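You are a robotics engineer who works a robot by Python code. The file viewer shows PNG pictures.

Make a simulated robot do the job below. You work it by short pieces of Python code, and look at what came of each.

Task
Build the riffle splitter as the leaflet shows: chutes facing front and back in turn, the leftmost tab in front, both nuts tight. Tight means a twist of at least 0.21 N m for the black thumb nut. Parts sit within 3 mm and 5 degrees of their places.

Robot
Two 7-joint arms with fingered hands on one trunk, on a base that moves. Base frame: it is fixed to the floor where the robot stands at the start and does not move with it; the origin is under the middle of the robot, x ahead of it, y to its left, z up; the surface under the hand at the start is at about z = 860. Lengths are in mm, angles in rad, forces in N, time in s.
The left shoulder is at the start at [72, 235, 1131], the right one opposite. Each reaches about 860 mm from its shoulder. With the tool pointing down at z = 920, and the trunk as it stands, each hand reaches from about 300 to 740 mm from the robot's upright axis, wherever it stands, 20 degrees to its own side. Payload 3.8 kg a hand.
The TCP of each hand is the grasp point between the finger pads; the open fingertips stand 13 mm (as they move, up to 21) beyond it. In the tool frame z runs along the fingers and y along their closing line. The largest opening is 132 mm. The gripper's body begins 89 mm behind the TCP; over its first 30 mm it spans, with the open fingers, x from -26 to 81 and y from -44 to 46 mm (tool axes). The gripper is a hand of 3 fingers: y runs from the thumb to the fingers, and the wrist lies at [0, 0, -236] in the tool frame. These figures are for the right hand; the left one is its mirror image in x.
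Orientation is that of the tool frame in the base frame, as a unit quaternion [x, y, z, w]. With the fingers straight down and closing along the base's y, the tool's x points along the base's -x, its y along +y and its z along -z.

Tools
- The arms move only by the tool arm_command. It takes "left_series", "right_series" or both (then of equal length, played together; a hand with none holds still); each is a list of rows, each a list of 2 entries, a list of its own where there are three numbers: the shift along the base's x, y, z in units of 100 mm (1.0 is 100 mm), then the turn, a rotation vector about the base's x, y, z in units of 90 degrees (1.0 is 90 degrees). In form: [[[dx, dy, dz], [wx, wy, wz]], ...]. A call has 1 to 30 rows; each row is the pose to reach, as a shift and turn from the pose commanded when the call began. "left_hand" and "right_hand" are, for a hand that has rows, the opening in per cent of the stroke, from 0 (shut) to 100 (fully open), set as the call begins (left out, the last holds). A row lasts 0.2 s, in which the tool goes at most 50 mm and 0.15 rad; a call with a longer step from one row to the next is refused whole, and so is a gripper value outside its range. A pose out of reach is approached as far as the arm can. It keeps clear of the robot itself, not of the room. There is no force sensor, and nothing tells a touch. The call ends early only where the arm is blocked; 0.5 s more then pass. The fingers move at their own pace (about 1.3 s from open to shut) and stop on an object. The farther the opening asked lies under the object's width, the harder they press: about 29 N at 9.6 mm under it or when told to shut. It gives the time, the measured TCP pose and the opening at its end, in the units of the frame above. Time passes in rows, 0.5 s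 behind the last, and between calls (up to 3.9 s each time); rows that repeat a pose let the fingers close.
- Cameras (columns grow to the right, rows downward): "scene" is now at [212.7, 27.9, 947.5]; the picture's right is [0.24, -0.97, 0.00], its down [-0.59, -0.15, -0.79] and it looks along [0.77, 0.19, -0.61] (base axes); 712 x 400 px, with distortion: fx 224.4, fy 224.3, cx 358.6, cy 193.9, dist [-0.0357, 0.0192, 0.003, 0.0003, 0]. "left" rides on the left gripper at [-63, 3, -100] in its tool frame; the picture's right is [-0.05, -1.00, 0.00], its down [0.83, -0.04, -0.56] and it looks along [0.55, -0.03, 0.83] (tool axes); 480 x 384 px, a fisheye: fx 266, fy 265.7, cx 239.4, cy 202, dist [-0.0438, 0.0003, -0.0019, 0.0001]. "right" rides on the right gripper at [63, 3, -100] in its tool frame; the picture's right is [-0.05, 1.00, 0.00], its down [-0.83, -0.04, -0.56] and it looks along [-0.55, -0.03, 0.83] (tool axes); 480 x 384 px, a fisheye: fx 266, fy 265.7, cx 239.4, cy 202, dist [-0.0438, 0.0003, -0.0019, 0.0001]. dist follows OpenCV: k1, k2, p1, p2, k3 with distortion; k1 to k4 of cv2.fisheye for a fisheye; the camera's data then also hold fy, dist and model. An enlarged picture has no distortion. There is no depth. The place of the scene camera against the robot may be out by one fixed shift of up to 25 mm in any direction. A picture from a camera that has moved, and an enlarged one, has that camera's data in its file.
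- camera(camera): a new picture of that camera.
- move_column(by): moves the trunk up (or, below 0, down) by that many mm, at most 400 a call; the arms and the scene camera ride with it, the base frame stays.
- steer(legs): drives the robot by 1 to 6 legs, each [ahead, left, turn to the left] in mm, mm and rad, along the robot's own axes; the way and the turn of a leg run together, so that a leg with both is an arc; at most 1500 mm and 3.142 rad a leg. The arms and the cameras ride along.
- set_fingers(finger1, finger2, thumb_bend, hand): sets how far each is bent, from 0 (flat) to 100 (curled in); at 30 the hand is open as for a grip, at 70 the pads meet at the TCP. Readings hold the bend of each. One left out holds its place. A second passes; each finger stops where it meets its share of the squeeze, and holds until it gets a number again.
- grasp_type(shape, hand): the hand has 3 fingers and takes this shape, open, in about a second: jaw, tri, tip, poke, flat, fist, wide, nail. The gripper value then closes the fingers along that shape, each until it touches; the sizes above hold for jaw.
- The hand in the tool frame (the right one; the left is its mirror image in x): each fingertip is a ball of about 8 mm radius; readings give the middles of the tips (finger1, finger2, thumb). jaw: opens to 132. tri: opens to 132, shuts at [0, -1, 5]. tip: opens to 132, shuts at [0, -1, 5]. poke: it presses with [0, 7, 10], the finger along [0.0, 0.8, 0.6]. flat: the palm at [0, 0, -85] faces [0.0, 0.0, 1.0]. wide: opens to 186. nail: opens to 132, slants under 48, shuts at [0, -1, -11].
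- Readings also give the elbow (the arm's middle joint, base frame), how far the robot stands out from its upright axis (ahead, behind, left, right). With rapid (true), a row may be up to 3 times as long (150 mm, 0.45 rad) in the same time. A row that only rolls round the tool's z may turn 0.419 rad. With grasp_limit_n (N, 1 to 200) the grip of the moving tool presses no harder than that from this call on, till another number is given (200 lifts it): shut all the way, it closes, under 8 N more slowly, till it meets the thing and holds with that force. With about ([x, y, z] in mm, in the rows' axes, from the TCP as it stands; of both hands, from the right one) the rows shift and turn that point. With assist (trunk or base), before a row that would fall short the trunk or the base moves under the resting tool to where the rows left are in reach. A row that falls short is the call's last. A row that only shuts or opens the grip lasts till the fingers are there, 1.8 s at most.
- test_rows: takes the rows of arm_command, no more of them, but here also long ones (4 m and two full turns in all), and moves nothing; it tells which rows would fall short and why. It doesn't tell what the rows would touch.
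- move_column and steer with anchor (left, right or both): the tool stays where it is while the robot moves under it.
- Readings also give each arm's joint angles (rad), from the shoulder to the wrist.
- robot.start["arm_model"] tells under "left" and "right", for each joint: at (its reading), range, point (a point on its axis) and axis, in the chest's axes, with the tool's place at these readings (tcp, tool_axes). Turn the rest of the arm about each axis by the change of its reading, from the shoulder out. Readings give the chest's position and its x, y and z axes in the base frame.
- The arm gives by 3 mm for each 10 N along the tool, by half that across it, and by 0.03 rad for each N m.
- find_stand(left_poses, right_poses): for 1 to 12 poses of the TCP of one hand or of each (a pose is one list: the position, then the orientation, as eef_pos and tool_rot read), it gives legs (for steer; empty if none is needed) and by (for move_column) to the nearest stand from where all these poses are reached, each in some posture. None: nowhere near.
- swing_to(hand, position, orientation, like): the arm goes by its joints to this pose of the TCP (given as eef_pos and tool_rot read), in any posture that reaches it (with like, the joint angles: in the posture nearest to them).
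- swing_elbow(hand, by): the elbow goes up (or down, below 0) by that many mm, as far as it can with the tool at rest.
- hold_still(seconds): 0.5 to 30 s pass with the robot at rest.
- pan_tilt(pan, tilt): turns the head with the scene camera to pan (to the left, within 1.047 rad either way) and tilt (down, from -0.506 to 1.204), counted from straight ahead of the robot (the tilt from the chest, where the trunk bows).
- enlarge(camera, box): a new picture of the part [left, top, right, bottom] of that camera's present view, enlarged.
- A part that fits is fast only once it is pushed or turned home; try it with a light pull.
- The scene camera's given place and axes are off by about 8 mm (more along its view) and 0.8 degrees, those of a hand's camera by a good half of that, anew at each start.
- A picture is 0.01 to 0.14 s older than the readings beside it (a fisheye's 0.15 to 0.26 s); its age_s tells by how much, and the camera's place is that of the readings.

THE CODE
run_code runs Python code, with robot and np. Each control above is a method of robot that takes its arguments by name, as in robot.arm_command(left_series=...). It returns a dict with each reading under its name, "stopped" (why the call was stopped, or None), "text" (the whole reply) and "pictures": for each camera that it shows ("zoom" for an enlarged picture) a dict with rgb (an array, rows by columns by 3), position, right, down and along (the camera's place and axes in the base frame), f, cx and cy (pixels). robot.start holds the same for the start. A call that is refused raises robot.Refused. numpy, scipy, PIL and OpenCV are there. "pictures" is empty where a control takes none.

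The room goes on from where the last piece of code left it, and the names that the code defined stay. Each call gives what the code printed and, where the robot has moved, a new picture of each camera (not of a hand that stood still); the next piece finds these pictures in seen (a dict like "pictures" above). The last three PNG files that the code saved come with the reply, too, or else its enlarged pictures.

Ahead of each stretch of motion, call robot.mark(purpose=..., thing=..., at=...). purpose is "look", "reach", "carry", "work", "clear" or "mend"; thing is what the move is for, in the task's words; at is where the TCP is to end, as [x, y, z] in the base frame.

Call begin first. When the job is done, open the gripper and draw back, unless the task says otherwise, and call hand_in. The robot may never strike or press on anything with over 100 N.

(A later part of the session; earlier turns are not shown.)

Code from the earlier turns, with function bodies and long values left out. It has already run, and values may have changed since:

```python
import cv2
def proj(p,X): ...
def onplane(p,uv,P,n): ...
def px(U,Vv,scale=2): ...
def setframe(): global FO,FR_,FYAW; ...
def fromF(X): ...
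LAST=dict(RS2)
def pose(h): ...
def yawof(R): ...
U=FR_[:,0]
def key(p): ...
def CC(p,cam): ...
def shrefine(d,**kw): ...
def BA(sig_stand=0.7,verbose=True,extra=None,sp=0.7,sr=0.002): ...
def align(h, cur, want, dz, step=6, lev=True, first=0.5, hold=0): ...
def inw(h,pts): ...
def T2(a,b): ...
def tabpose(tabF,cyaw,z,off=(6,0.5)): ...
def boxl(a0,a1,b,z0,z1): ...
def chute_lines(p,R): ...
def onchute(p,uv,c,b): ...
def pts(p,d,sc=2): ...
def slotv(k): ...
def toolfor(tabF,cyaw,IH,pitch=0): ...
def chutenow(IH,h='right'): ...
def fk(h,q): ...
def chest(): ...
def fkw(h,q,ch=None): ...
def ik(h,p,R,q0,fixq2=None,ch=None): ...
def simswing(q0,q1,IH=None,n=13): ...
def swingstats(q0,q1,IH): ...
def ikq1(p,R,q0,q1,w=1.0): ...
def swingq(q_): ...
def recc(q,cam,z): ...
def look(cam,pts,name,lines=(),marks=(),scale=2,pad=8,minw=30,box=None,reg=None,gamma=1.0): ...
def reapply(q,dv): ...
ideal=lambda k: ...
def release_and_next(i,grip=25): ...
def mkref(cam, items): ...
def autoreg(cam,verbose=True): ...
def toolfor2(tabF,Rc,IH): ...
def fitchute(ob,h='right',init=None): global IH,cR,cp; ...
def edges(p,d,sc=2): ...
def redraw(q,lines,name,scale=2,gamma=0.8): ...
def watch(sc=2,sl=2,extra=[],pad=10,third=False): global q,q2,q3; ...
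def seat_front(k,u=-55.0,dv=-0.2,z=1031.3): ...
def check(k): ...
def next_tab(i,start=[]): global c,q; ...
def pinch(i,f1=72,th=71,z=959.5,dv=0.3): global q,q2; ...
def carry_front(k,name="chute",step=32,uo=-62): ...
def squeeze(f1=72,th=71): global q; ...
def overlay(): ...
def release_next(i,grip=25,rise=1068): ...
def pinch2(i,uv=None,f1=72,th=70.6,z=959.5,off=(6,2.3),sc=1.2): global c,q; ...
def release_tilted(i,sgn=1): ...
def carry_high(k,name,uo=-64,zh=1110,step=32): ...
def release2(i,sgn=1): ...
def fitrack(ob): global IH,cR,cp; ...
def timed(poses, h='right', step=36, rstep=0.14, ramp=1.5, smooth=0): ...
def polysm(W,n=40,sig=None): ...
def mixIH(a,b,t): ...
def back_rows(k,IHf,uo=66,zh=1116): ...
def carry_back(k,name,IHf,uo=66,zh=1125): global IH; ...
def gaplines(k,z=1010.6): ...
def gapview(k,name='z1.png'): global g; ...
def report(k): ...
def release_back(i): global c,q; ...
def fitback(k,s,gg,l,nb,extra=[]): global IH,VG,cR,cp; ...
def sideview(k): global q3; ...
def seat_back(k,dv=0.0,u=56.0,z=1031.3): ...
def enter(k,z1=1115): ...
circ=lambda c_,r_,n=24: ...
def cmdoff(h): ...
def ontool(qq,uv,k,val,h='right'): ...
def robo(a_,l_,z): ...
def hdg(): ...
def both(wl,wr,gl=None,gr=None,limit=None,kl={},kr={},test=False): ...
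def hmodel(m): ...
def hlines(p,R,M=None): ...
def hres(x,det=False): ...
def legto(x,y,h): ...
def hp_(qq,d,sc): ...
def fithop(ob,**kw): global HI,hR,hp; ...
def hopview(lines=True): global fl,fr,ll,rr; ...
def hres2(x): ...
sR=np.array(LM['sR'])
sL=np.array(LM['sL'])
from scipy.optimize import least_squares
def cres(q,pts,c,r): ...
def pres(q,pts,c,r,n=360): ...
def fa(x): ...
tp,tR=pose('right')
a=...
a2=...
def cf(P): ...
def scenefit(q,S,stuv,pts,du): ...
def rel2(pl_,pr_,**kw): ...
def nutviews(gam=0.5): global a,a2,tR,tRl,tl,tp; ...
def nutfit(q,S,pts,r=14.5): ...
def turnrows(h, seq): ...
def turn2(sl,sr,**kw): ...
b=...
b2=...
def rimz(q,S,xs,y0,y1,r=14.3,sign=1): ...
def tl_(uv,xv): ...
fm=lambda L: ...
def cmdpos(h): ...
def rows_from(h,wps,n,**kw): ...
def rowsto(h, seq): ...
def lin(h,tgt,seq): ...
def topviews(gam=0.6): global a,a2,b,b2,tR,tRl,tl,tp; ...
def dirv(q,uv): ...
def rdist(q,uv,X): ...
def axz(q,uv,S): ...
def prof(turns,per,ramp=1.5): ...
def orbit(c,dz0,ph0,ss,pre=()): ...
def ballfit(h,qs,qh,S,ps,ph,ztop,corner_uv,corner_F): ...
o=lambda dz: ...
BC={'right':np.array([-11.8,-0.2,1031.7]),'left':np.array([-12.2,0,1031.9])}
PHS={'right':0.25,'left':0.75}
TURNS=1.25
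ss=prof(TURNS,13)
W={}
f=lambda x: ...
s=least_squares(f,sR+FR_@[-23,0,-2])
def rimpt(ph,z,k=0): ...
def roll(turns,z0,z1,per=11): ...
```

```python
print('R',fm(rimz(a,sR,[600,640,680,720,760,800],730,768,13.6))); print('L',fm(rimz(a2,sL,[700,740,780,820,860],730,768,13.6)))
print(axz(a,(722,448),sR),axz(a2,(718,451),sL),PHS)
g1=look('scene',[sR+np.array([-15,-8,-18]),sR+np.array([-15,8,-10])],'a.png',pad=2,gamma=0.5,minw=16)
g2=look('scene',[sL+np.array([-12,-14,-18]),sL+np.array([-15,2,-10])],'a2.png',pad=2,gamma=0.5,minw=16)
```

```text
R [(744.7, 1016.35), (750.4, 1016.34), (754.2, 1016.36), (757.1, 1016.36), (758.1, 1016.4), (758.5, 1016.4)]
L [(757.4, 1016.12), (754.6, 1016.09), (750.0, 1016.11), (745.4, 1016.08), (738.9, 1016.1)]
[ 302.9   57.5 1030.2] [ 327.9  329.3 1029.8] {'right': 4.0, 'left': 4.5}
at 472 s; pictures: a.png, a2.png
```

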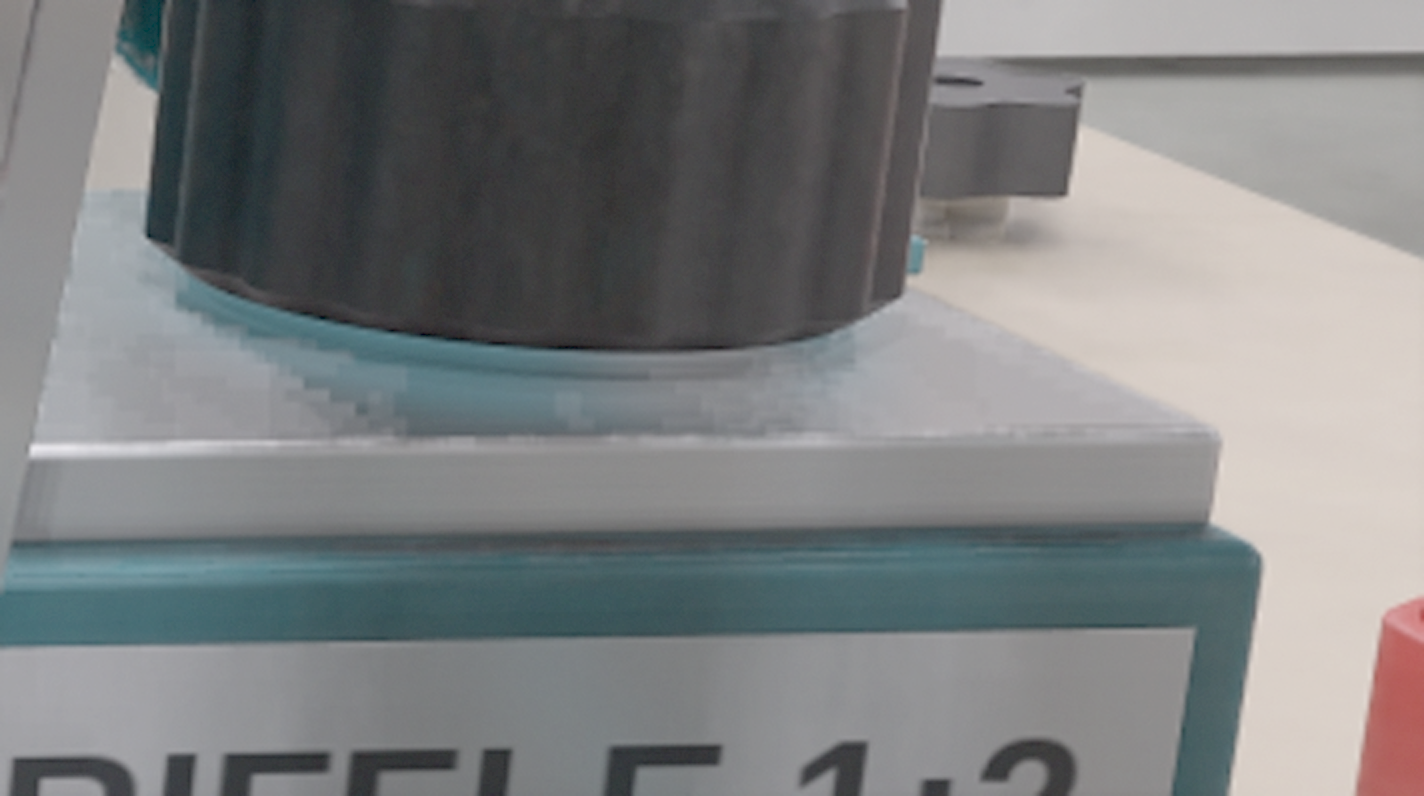

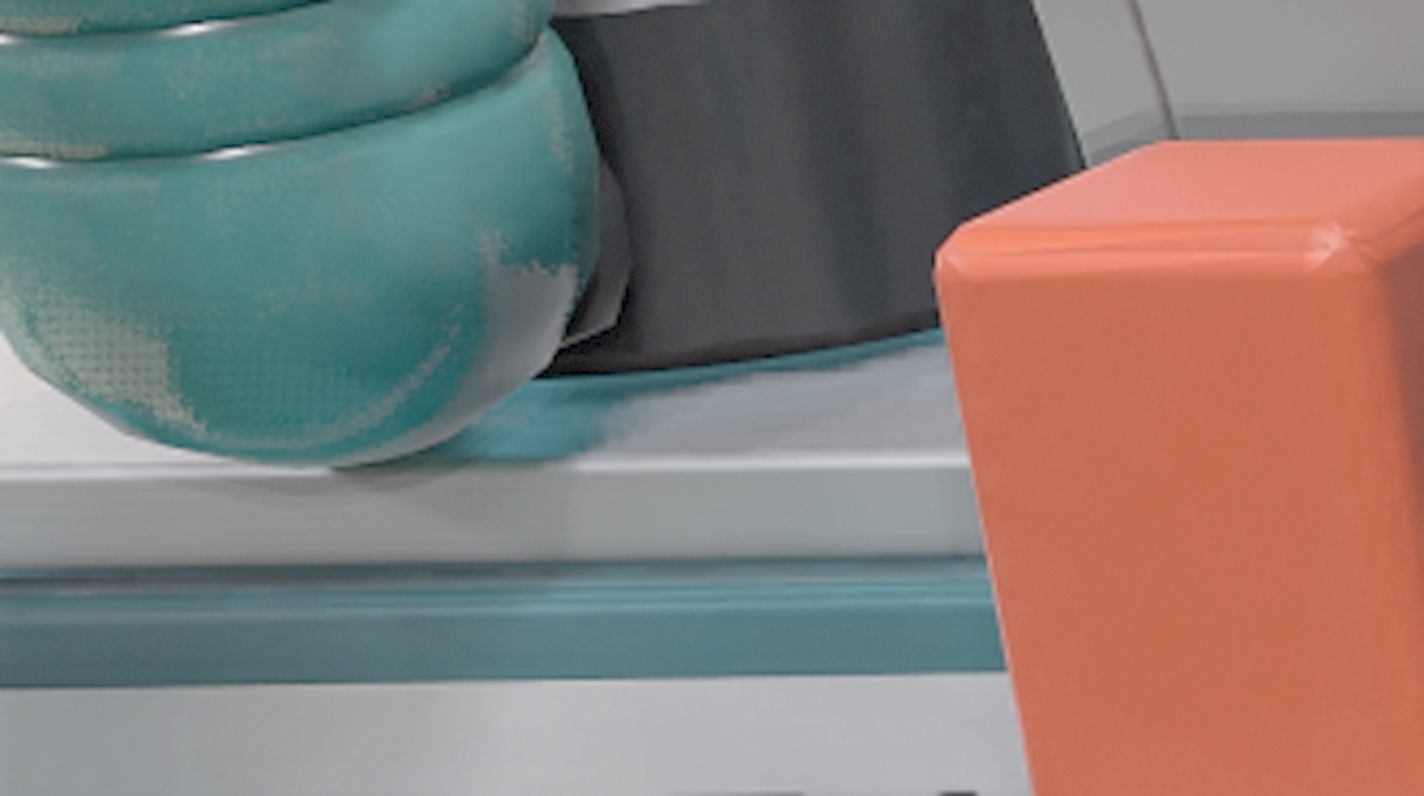

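```python
print('flange top',onplane(g1,px(700,440),fromF([-22.2,0,0]),U),onplane(g2,px(700,466),fromF([-22,0,0]),U))
def roll2(T,z0,z1,n):
    W={}
    for h in BC:
        ss=prof(T[h],(n-1.5)/T[h]-1e-6); assert len(ss)==n
        W[h]=[rimpt(PHS[h]+s,z0+(z1-z0)*s/T[h]) for s in ss]
    robot.mark(purpose='work',thing='black thumb nuts (roll them down along the rim)',at=(pose('right')[0]+FR_@(W['right'][-1]-BC['right'])).round(1).tolist())
    rel2([tuple(p-BC['left']) for p in W['left']],[tuple(p-BC['right']) for p in W['right']])
    for h in W: BC[h]=W[h][-1]; PHS[h]+=T[h]
    print(LAST['left_fingertips'][2],LAST['right_fingertips'][2],cmdoff('left'),cmdoff('right'))
roll2({'right':2.0,'left':1.5},1025.7,1025.4,23)
autoreg('scene'); topviews()
print('R',fm(rimz(a,sR,[600,640,680,720,760,800],740,792,13.6))); print('L',fm(rimz(a2,sL,[620,660,700,740,780,820],745,792,13.6)))
```

```text
flange top [ 280.7   62.7 1015.2] [ 305.   319.6 1015.2]
t=477.0 left: [ 272.2  334.8 1028. ] yaw 85.22 tilt [0.65, -0.03] open 131.8 | right: [ 242.7   64.3 1029.2] yaw 85.06 tilt [0.08, -0.08] open 131.9 | base [-168.4, 228.5, -0.099] chest [-185.8, 236.1, 1182.9] stopped None  
F [ -55.9  136.7 1028. ] [ -60.4 -135.4 1029.2]
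[1.1, -79.1, 1.7] [-0.1, -81.9, 0.9] [-2.9 -0.3 -0.1] [-0.4 -0.6  0.1]
[0.97, 0.72, 0.98, 0.91] refine scene [-0.3 -0.1  0.2] [-0.3  0.   0.1] res [0.04, 0.04, 0.01]
R [(761.1, 1015.42), (767.3, 1015.38), (785.8, 1014.62), (788.5, 1014.63), (776.3, 1015.36), (787.2, 1014.81)]
L [(768.7, 1015.41), (766.7, 1015.46), (763.7, 1015.5), (760.5, 1015.5), (756.4, 1015.5), (752.2, 1015.45)]
at 477 s; pictures: scene, left, a.png, a2.png, b.png
```

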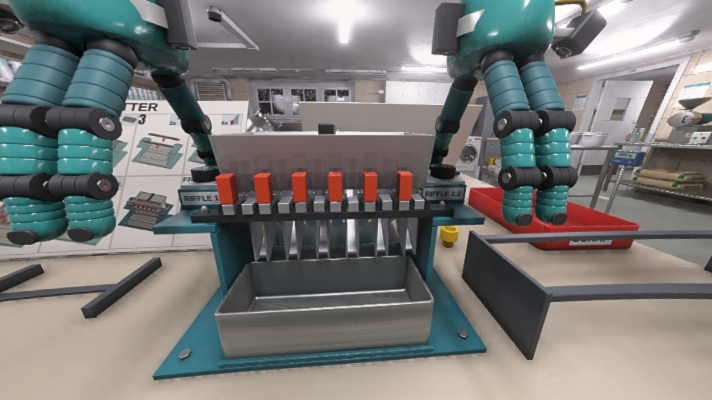

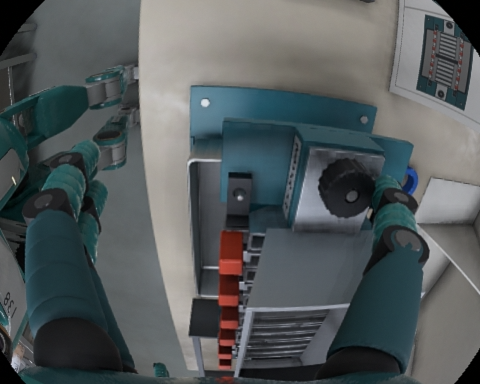

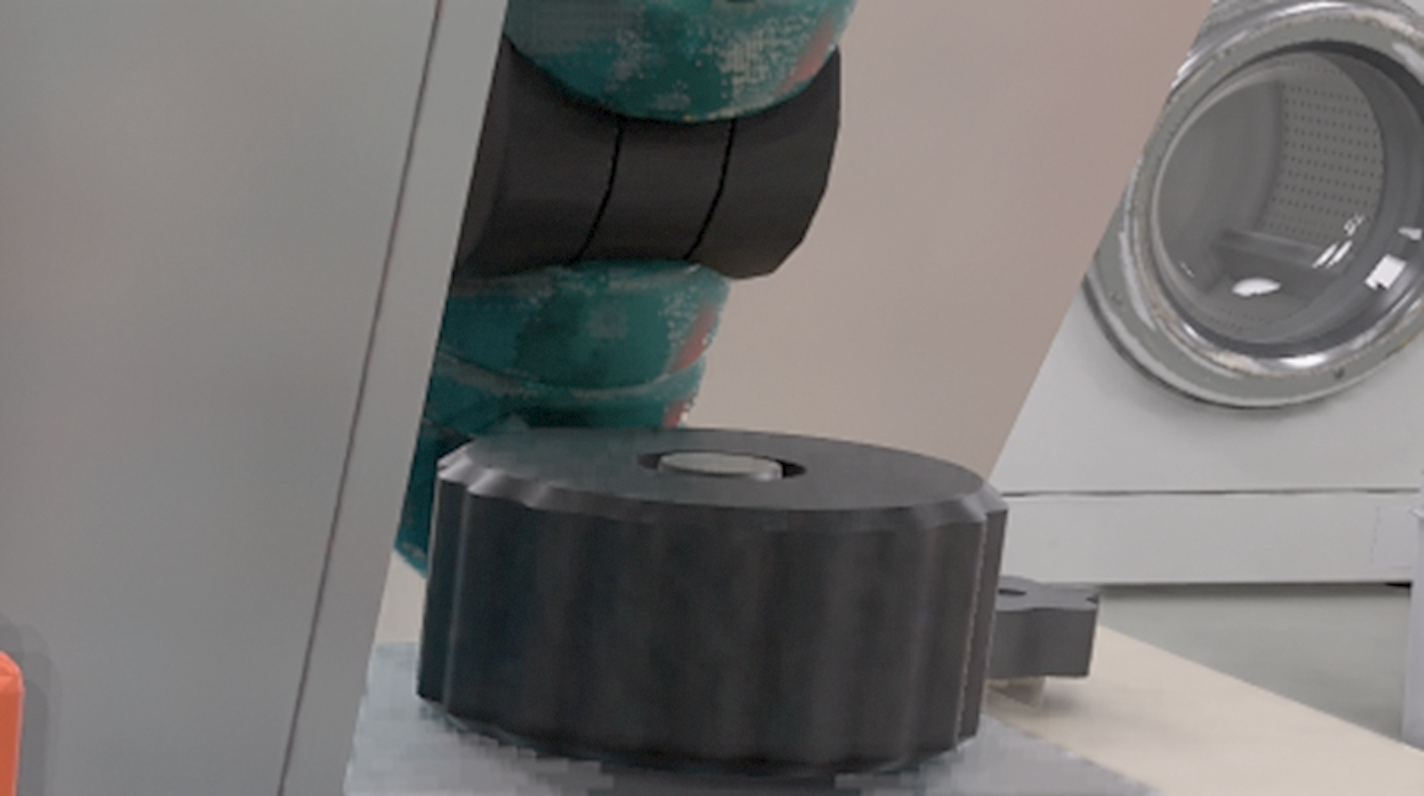

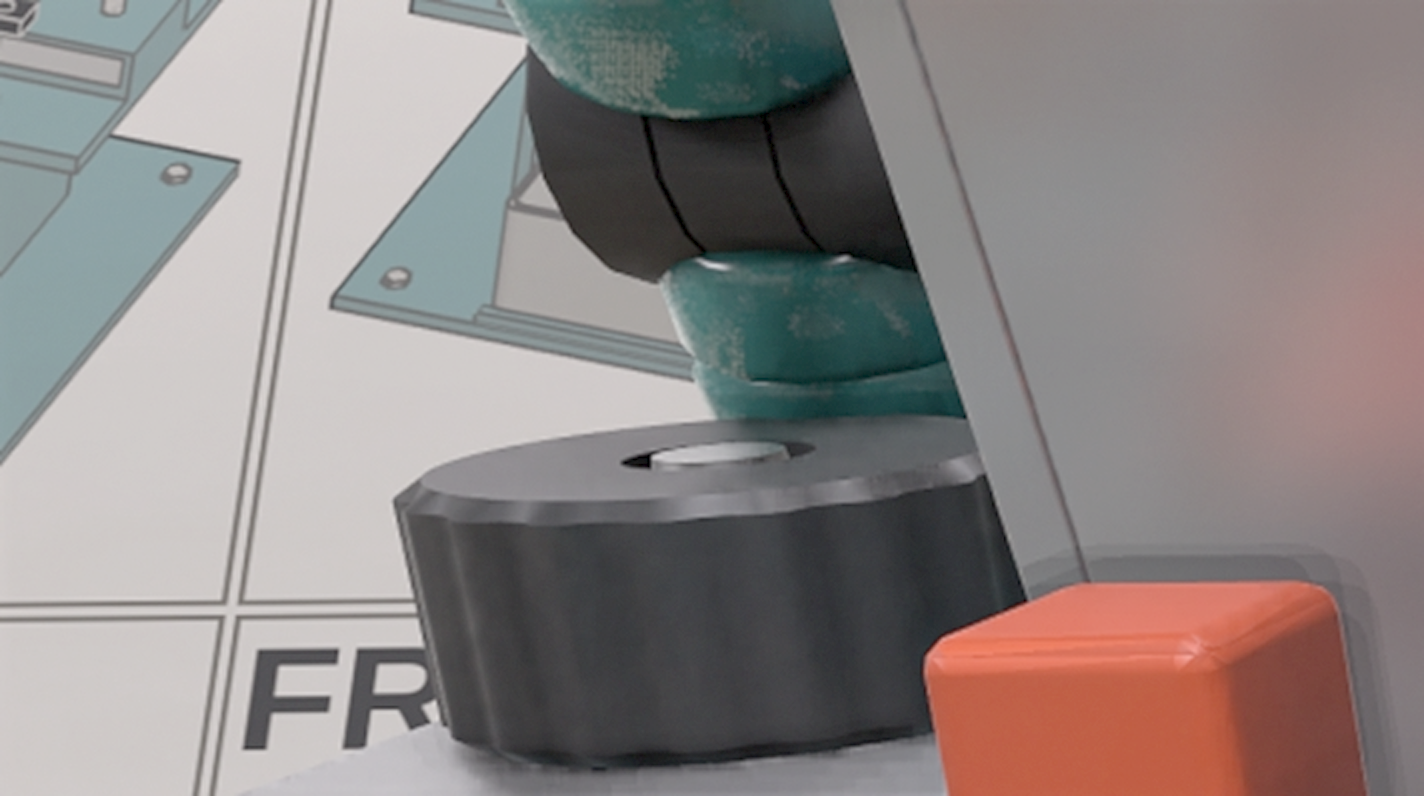

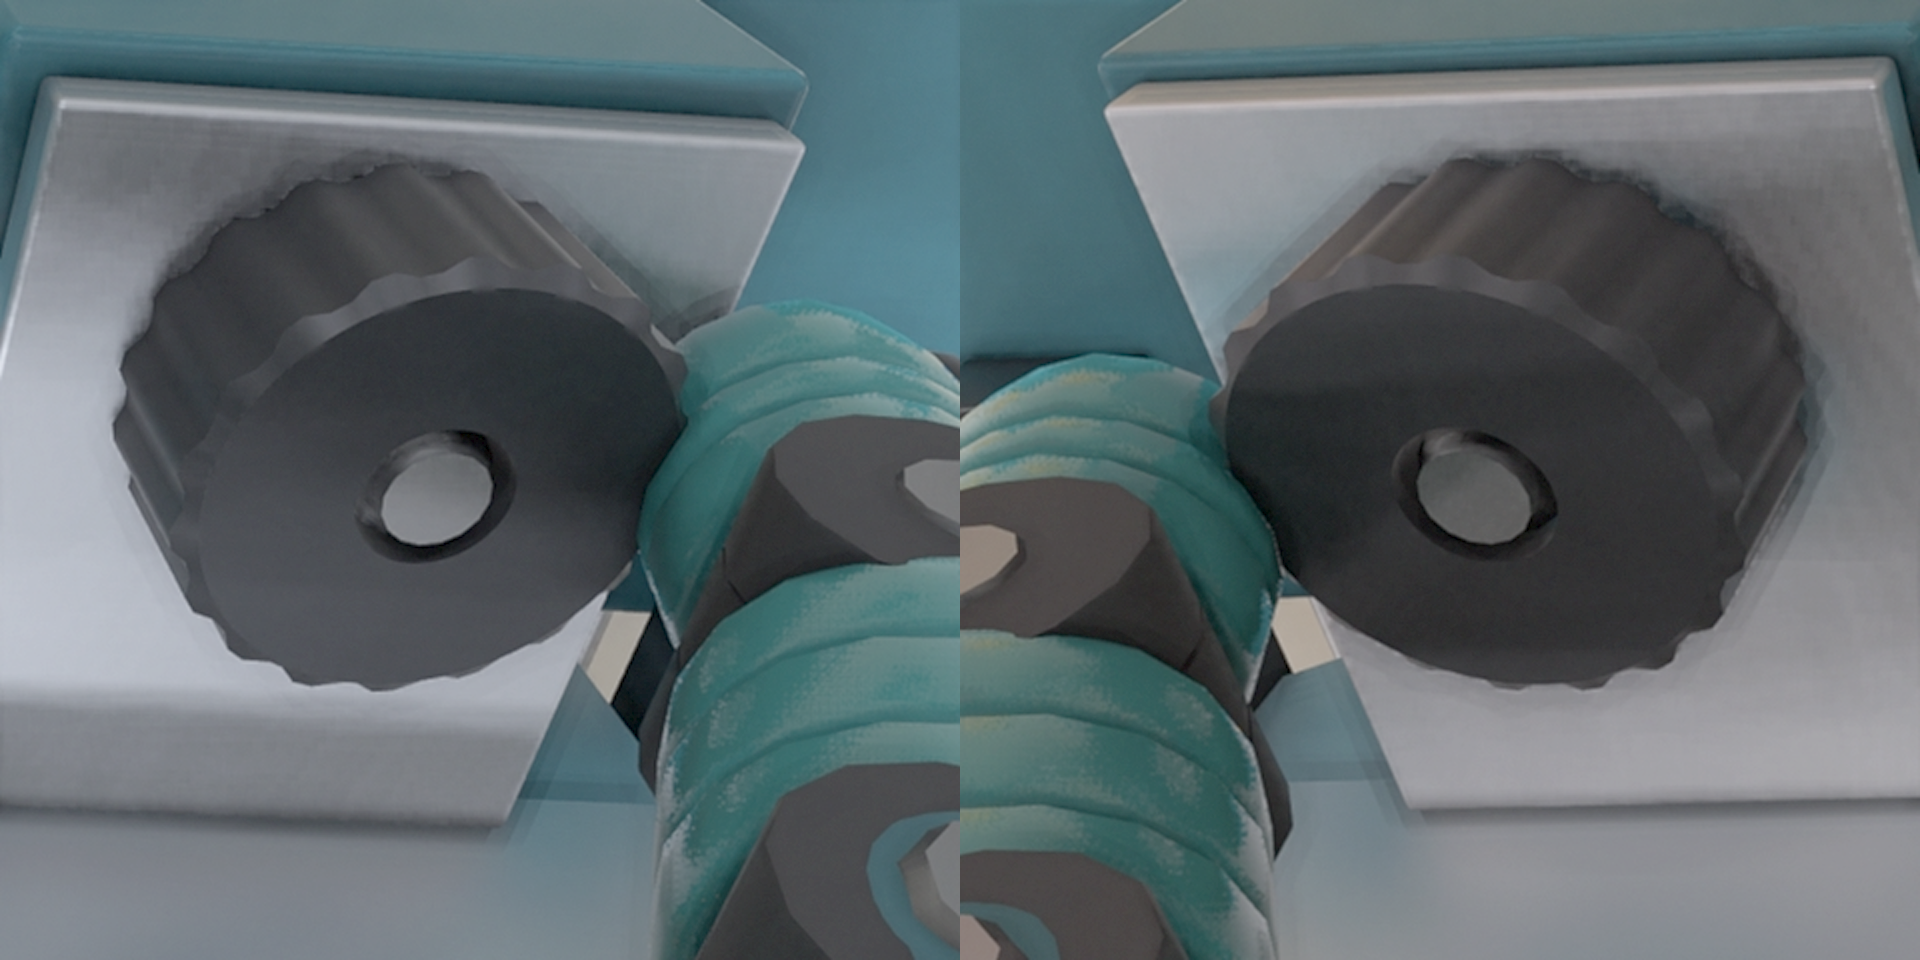

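```python
robot.mark(purpose='reach',thing='black thumb nuts',at=(sR+[0,0,2]).round(1).tolist())
rel2([(6,0,2),(15,0,8),(22,0,13)],[(6,0,2),(15,0,8),(22,0,13)])
def appr(du,dv,ang): return [(du*f,dv*f,z,ang*k) for f,z,k in [(.2,1,0),(.48,2,0),(.74,2,0),(.92,1,.1),(1,-2,.4),(1,-6,.72),(1,-9.3,.94),(1,-10.6,1)]]
rel2(appr(38.6,0.7,12),appr(39,-0.7,22),left_hand=26,right_hand=26)
print(LAST['left_fingertips'],LAST['right_fingertips'],cmdoff('left'),cmdoff('right'))
autoreg('scene'); topviews()
```

```text
t=478.1 left: [ 290.6  330.7 1040.7] yaw 84.89 tilt [0.4, -0.1] open 131.4 | right: [ 263.2   61.8 1043. ] yaw 84.73 tilt [-0.08, 0.08] open 131.0 | base [-168.5, 228.5, -0.099] chest [-186.6, 235.9, 1184.3] stopped None  
F [ -37.2  134.3 1040.7] [ -39.7 -136.  1043. ]
t=480.2 left: [ 326.7  330.  1030.2] yaw 96.81 tilt [0.25, -0.07] open 36.2 | right: [ 302.9   57.6 1032.2] yaw 106.99 tilt [0.0, -0.0] open 38.2 | base [-168.5, 228.5, -0.099] chest [-188.3, 234.6, 1182.6] stopped None  
F [  -1.2  137.  1030.2] [   0.2 -136.5 1032.2]
[[-12.0, 20.6, 3.9], [12.3, 25.9, 5.3], [0.8, -26.3, 2.8]] [[11.8, 24.0, 5.0], [-12.1, 24.4, 3.9], [-0.2, -29.6, 3.5]] [ 2.3 -0.5  0.5] [-0.2 -0.3 -0.4]
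[0.93, 0.96, 0.98, 0.94] refine scene [-0.1  0.1  0.2] [-0.5  0.5 -0.2] res [0.03, 0.09, 0.06, 0.08]
at 480 s; pictures: scene, right, left, a.png, a2.png, b.png
```

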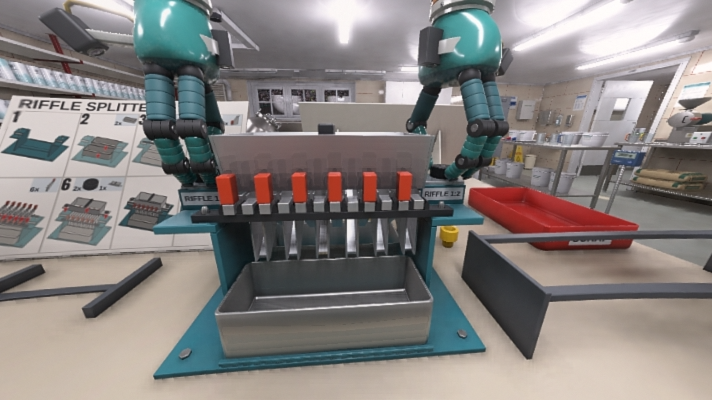

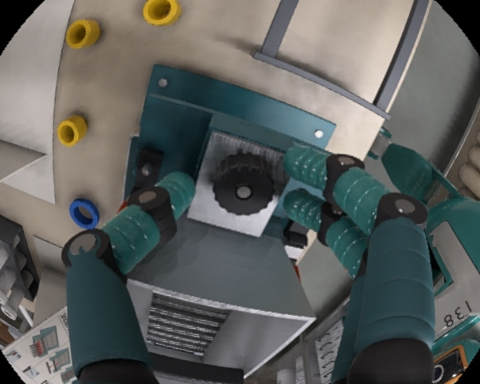

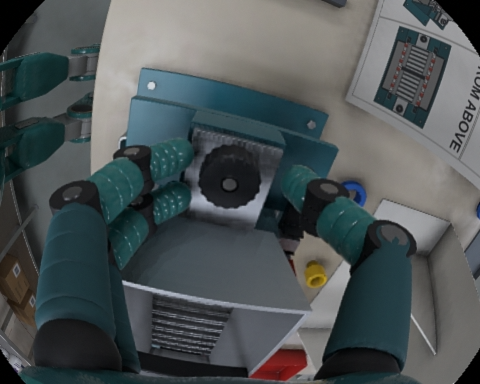

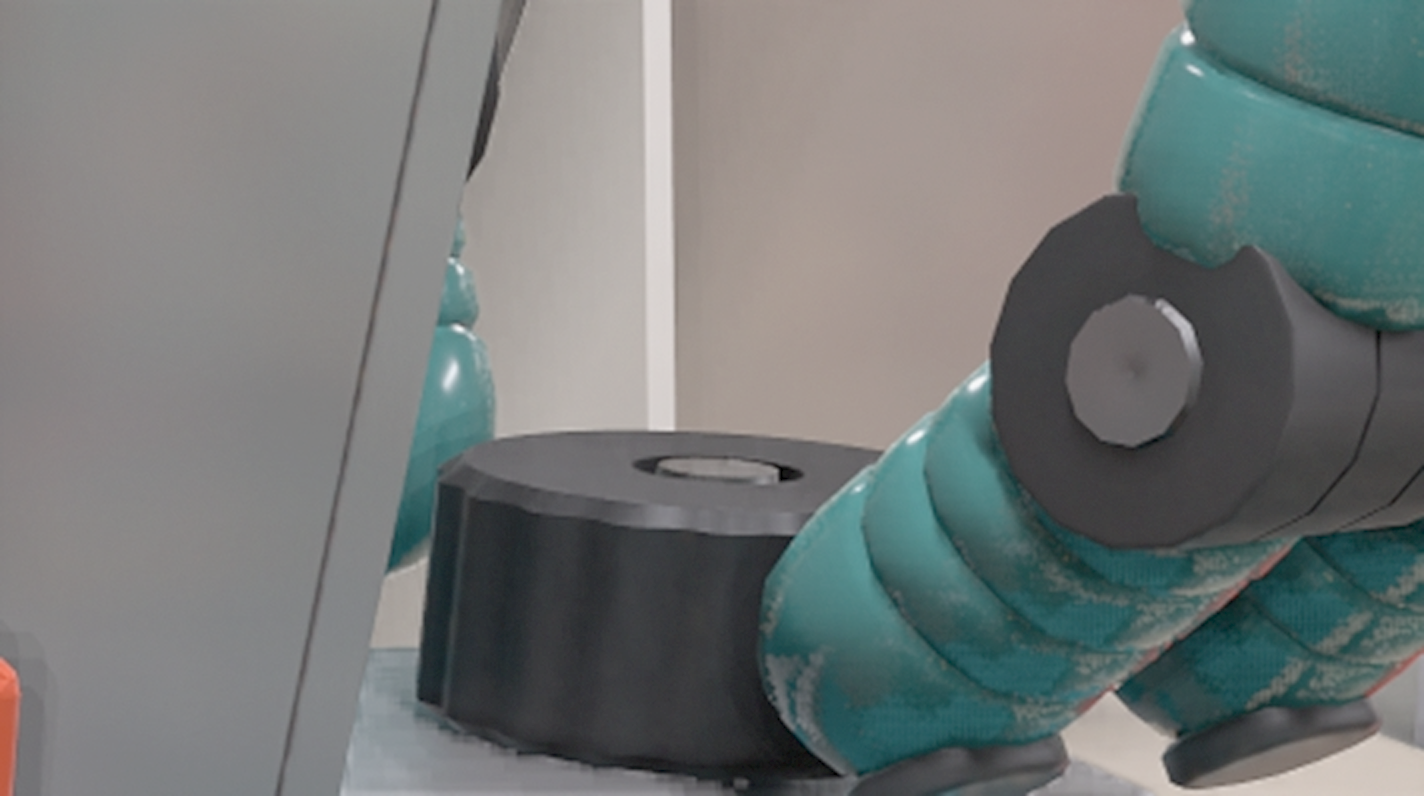

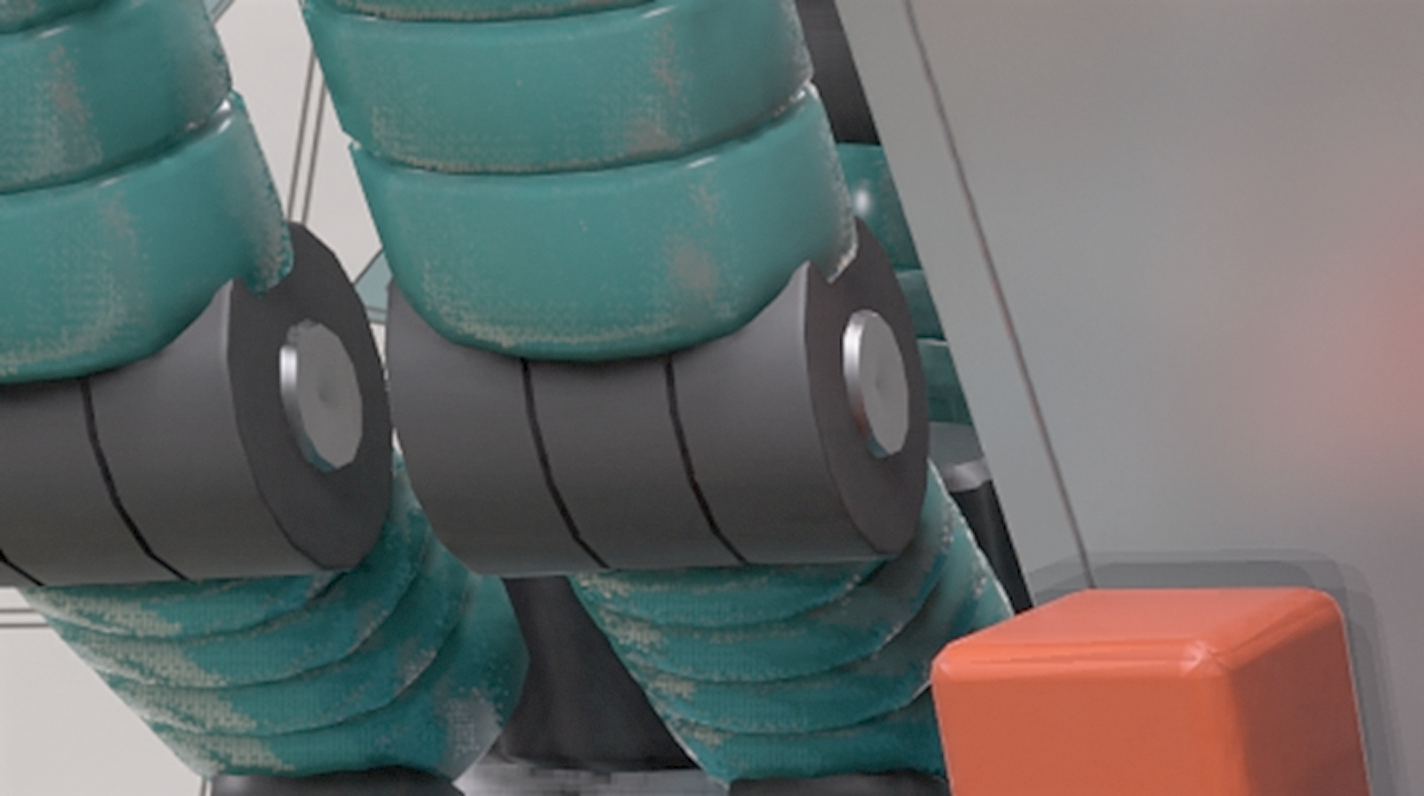

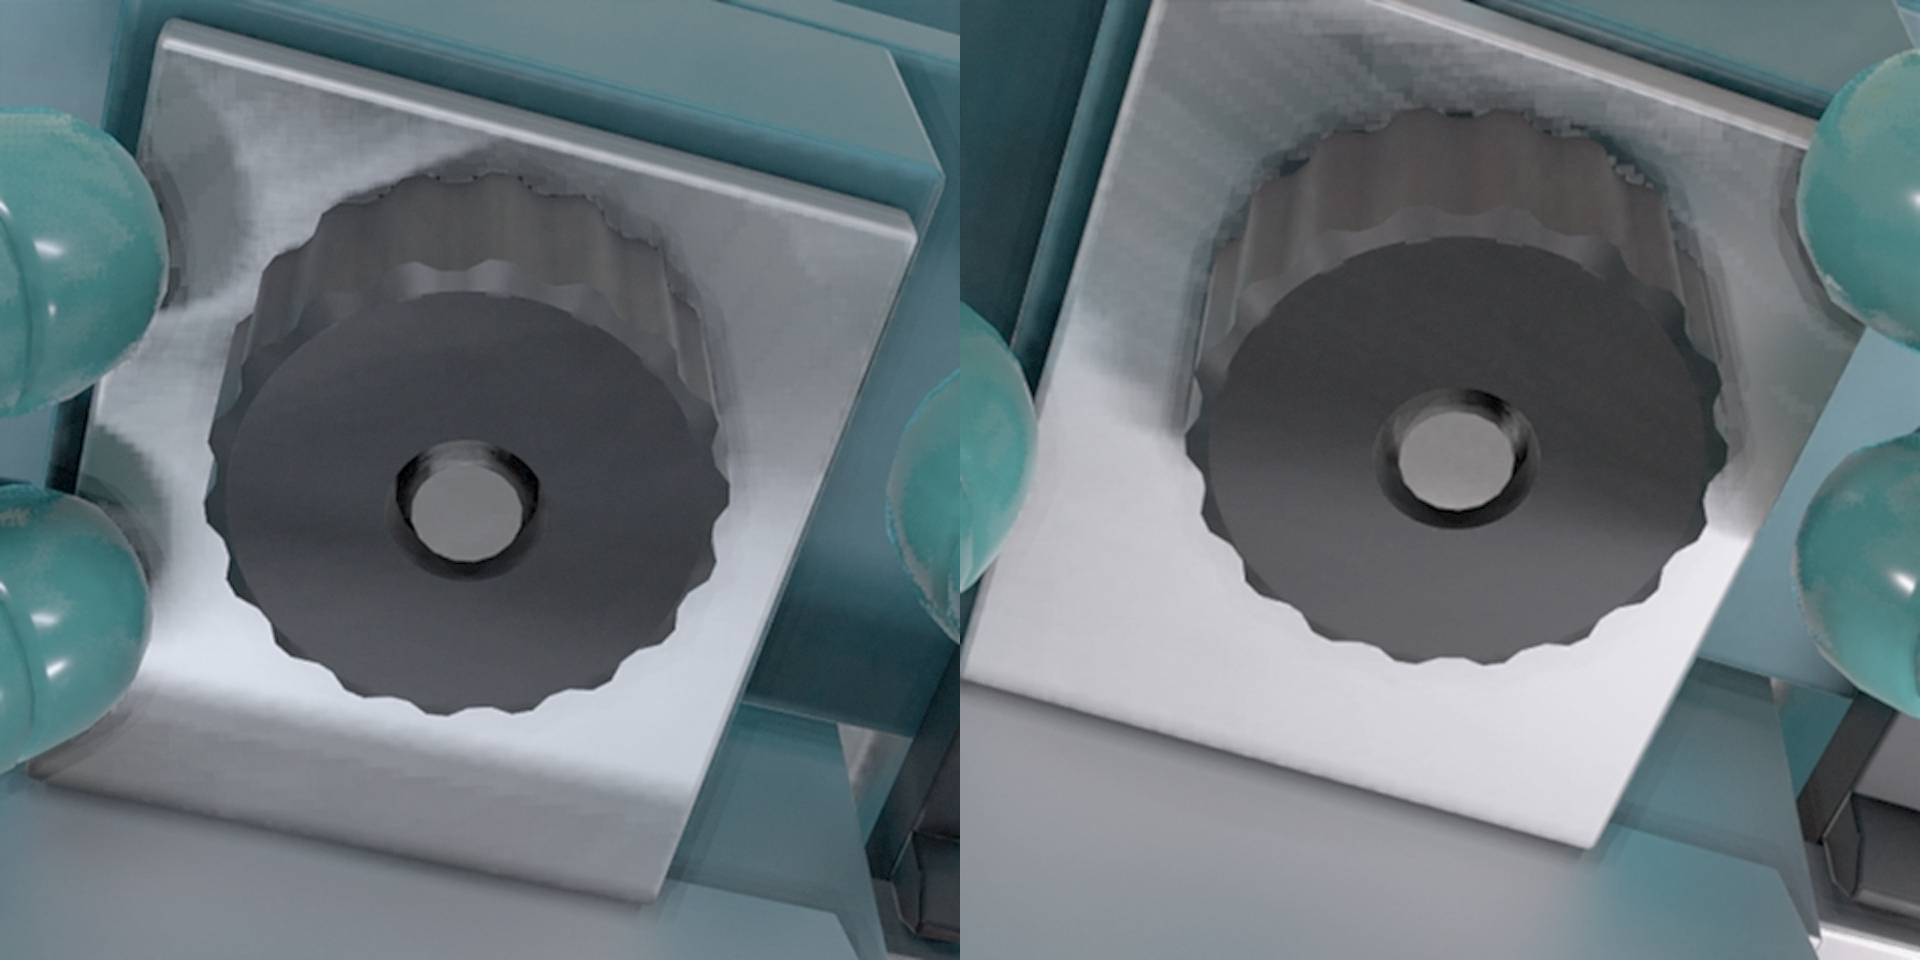

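```python
from scipy.ndimage import map_coordinates
def flutes(h,q=None,half=36,show=None):
    S=sR if h=='right' else sL
    if q is None: q=look(h,circ(S,24,8),None,pad=2,gamma=0.6)
    g=cv2.GaussianBlur(q['im'].astype(float).mean(2),(0,0),1.2)
    samp=lambda P:(lambda uv:map_coordinates(g,[uv[:,1],uv[:,0]],order=1))((proj(q,P)+.5)*2-.5)
    # stud top centre: bright disc
    c=S.copy()
    for it in range(3):
        A=np.radians(np.arange(0,360,10)); rr=np.linspace(1,4.3,67); E=[]
        for t in A:
            d=np.array([np.cos(t),np.sin(t),0]); v=samp(c+rr[:,None]*d); k=np.argmin(np.gradient(v)); E.append(c+rr[k]*d)
        E=np.array(E); c2,r_=cf(E); res=np.linalg.norm(E[:,:2]-c2,axis=1)-r_; c2,r_=cf(E[np.abs(res)<=np.percentile(np.abs(res),70)]); c=np.r_[c2,S[2]]
    far=np.arctan2(*(c-q['position'])[[1,0]]); A=far+np.radians(np.arange(-half,half,0.5)); rr=np.linspace(12.8,15.6,57); Rr=[]
    for t in A:
        v=samp(c+[0,0,-1.3]+rr[:,None]*np.array([np.cos(t),np.sin(t),0])); Rr.append(rr[np.argmax(np.gradient(v))])
    Rr=np.array(Rr); out=[]
    for n in (18,20,22,24):
        M=np.c_[np.cos(n*A),np.sin(n*A),np.ones(len(A)),A-far,(A-far)**2]; k=np.linalg.lstsq(M,Rr,rcond=None)[0]; out.append((n,round(float(np.hypot(k[0],k[1])),2),round(float((np.degrees(np.arctan2(k[1],k[0]))/n)%(360/n)),2)))
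    p,R=pose(h); print(h,'stud r',r_.round(2),'in tool',((c-p)@R).round(1),'flutes (n,amp,phase)',out,'yaw',round(yawof(R),2)); return q
F0={h:flutes(h,q) for h,q in (('right',b),('left',b2))}
g1=look('scene',[sR+np.array([-25,-25,-20]),sR+np.array([-15,15,5])],'a.png',pad=2,gamma=0.5,minw=16)
g2=look('scene',[sL+np.array([-15,-15,-20]),sL+np.array([-25,25,5])],'a2.png',pad=2,gamma=0.5,minw=16)
```

```text
right stud r 3.0 in tool [1.4 0.2 2.9] flutes (n,amp,phase) [(18, 0.36, 13.23), (20, 0.29, 4.35), (22, 0.12, 14.03), (24, 0.04, 12.72)] yaw 106.99
left stud r 3.09 in tool [2.  0.2 0.9] flutes (n,amp,phase) [(18, 0.38, 12.27), (20, 0.33, 2.7), (22, 0.12, 11.57), (24, 0.06, 10.33)] yaw 96.81
at 480 s; pictures: a.png, a2.png
```

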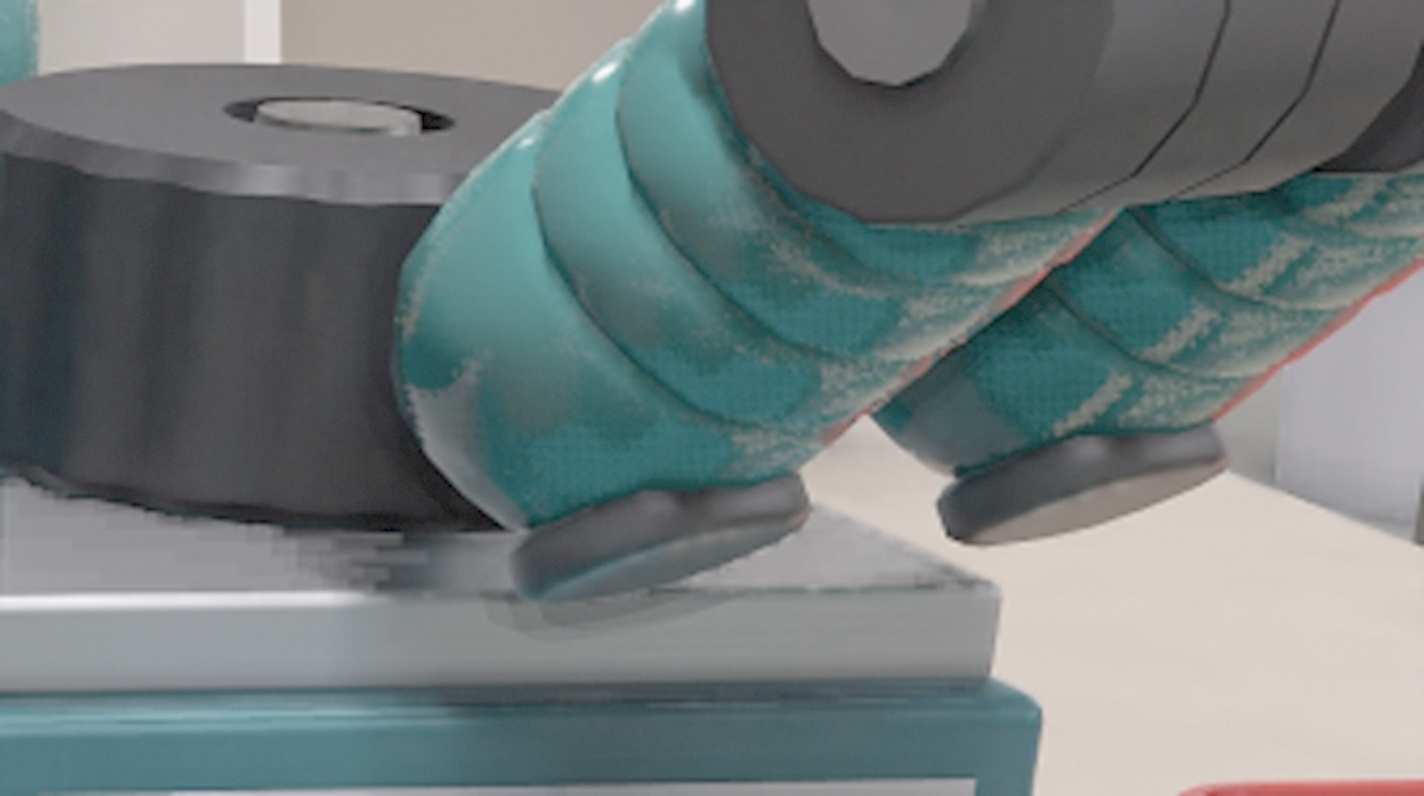

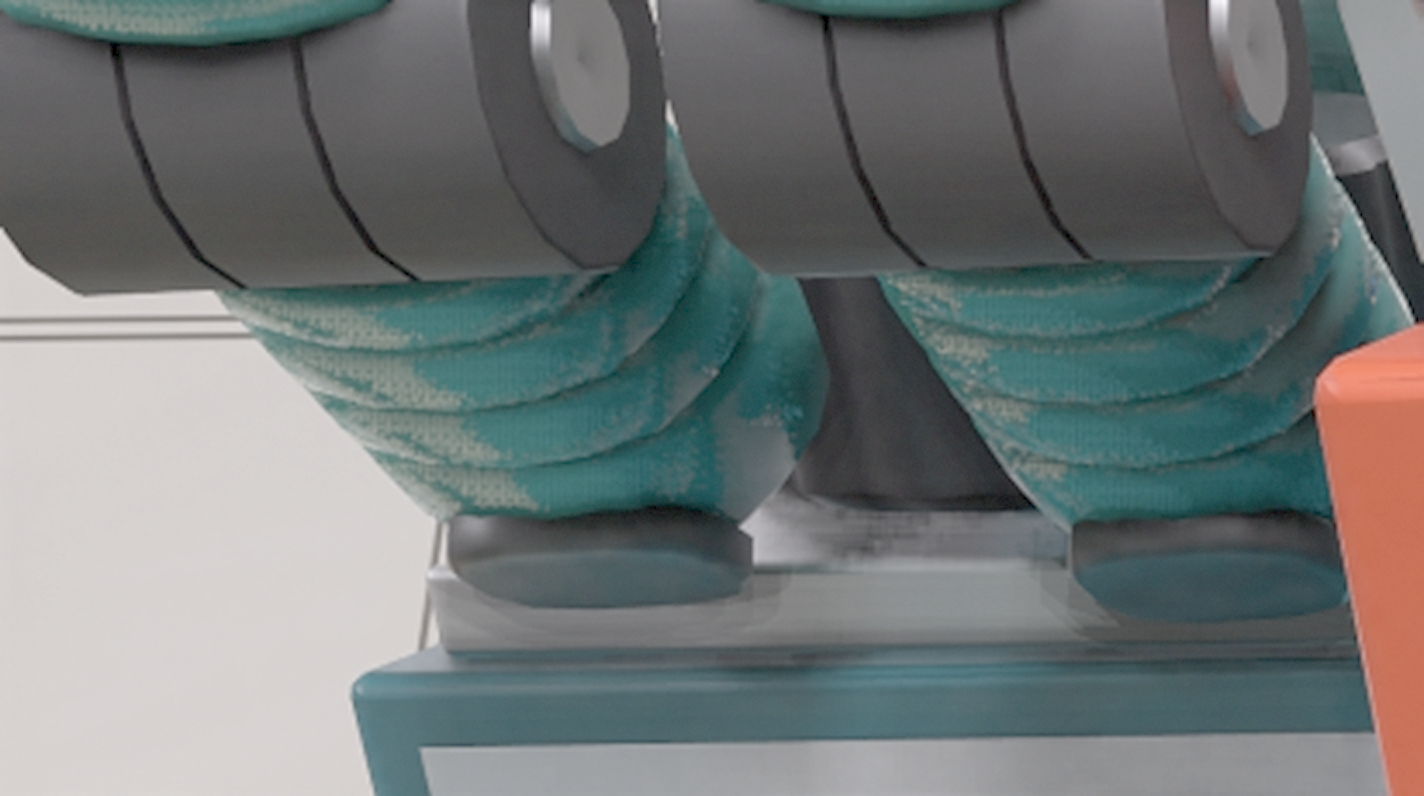

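```python
robot.mark(purpose='work',thing='black thumb nuts (tighten)',at=(sR+[0,0,4]).round(1).tolist())
rel2([(0,-.5,2),(0,-.8,3.0)],[(.3,-.9,1.2),(.5,-1.3,1.7)])
NC={'right':np.array([-0.5,0.6,0]),'left':np.array([1.1,0.6,0])}
ss=[0,0,0,0,.08,.25,.45,.65,.83,.95,1]
turn2([(-36*s,0) for s in ss],[(-36*s,0) for s in ss],left_hand=0,right_hand=0,grasp_limit_n=200)
print(LAST['left_fingertips'],LAST['right_fingertips'],cmdoff('left'),cmdoff('right'))
autoreg('scene'); topviews()
F1={h:flutes(h,q) for h,q in (('right',b),('left',b2))}
```

```text
t=481.0 left: [ 330.   327.8 1032.6] yaw 96.89 tilt [0.41, -0.06] open 33.6 | right: [ 303.    55.3 1033.4] yaw 106.83 tilt [0.0, -0.0] open 33.8 | base [-168.4, 228.5, -0.099] chest [-186.3, 236.2, 1182.6] stopped None  
F [   2.3  135.1 1032.6] [   0.5 -138.8 1033.4]
t=484.6 left: [ 329.9  326.6 1032.6] yaw 61.44 tilt [0.02, -0.26] open 19.0 | right: [ 301.3   54.  1032.8] yaw 71.04 tilt [0.23, -0.12] open 19.6 | base [-168.5, 228.5, -0.099] chest [-187.8, 234.8, 1182.9] stopped None  
F [   2.3  133.9 1032.6] [  -1.1 -140.2 1032.8]
[[-12.4, 18.5, 5.3], [12.3, 16.5, 5.0], [-0.2, -16.7, 4.0]] [[11.9, 10.7, 3.3], [-11.8, 18.0, 5.4], [0.4, -18.8, 2.9]] [0.4 1.1 1.2] [2.2 1.8 0.1]
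[0.97, 0.95, 0.98, 0.94] refine scene [-0.2  0.1  0.3] [-0.5  0.6 -0.2] res [0.06, 0.09, 0.08, 0.09]
right stud r 3.03 in tool [-4.7 -0.7  3.5] flutes (n,amp,phase) [(18, 0.36, 7.83), (20, 0.27, 13.91), (22, 0.1, 2.98), (24, 0.05, 0.56)] yaw 71.04
left stud r 3.0 in tool [-0.1  1.4  3.3] flutes (n,amp,phase) [(18, 0.26, 7.71), (20, 0.32, 13.43), (22, 0.26, 1.1), (24, 0.11, 3.75)] yaw 61.44
at 485 s; pictures: scene, right, left, a.png, a2.png, b.png
```

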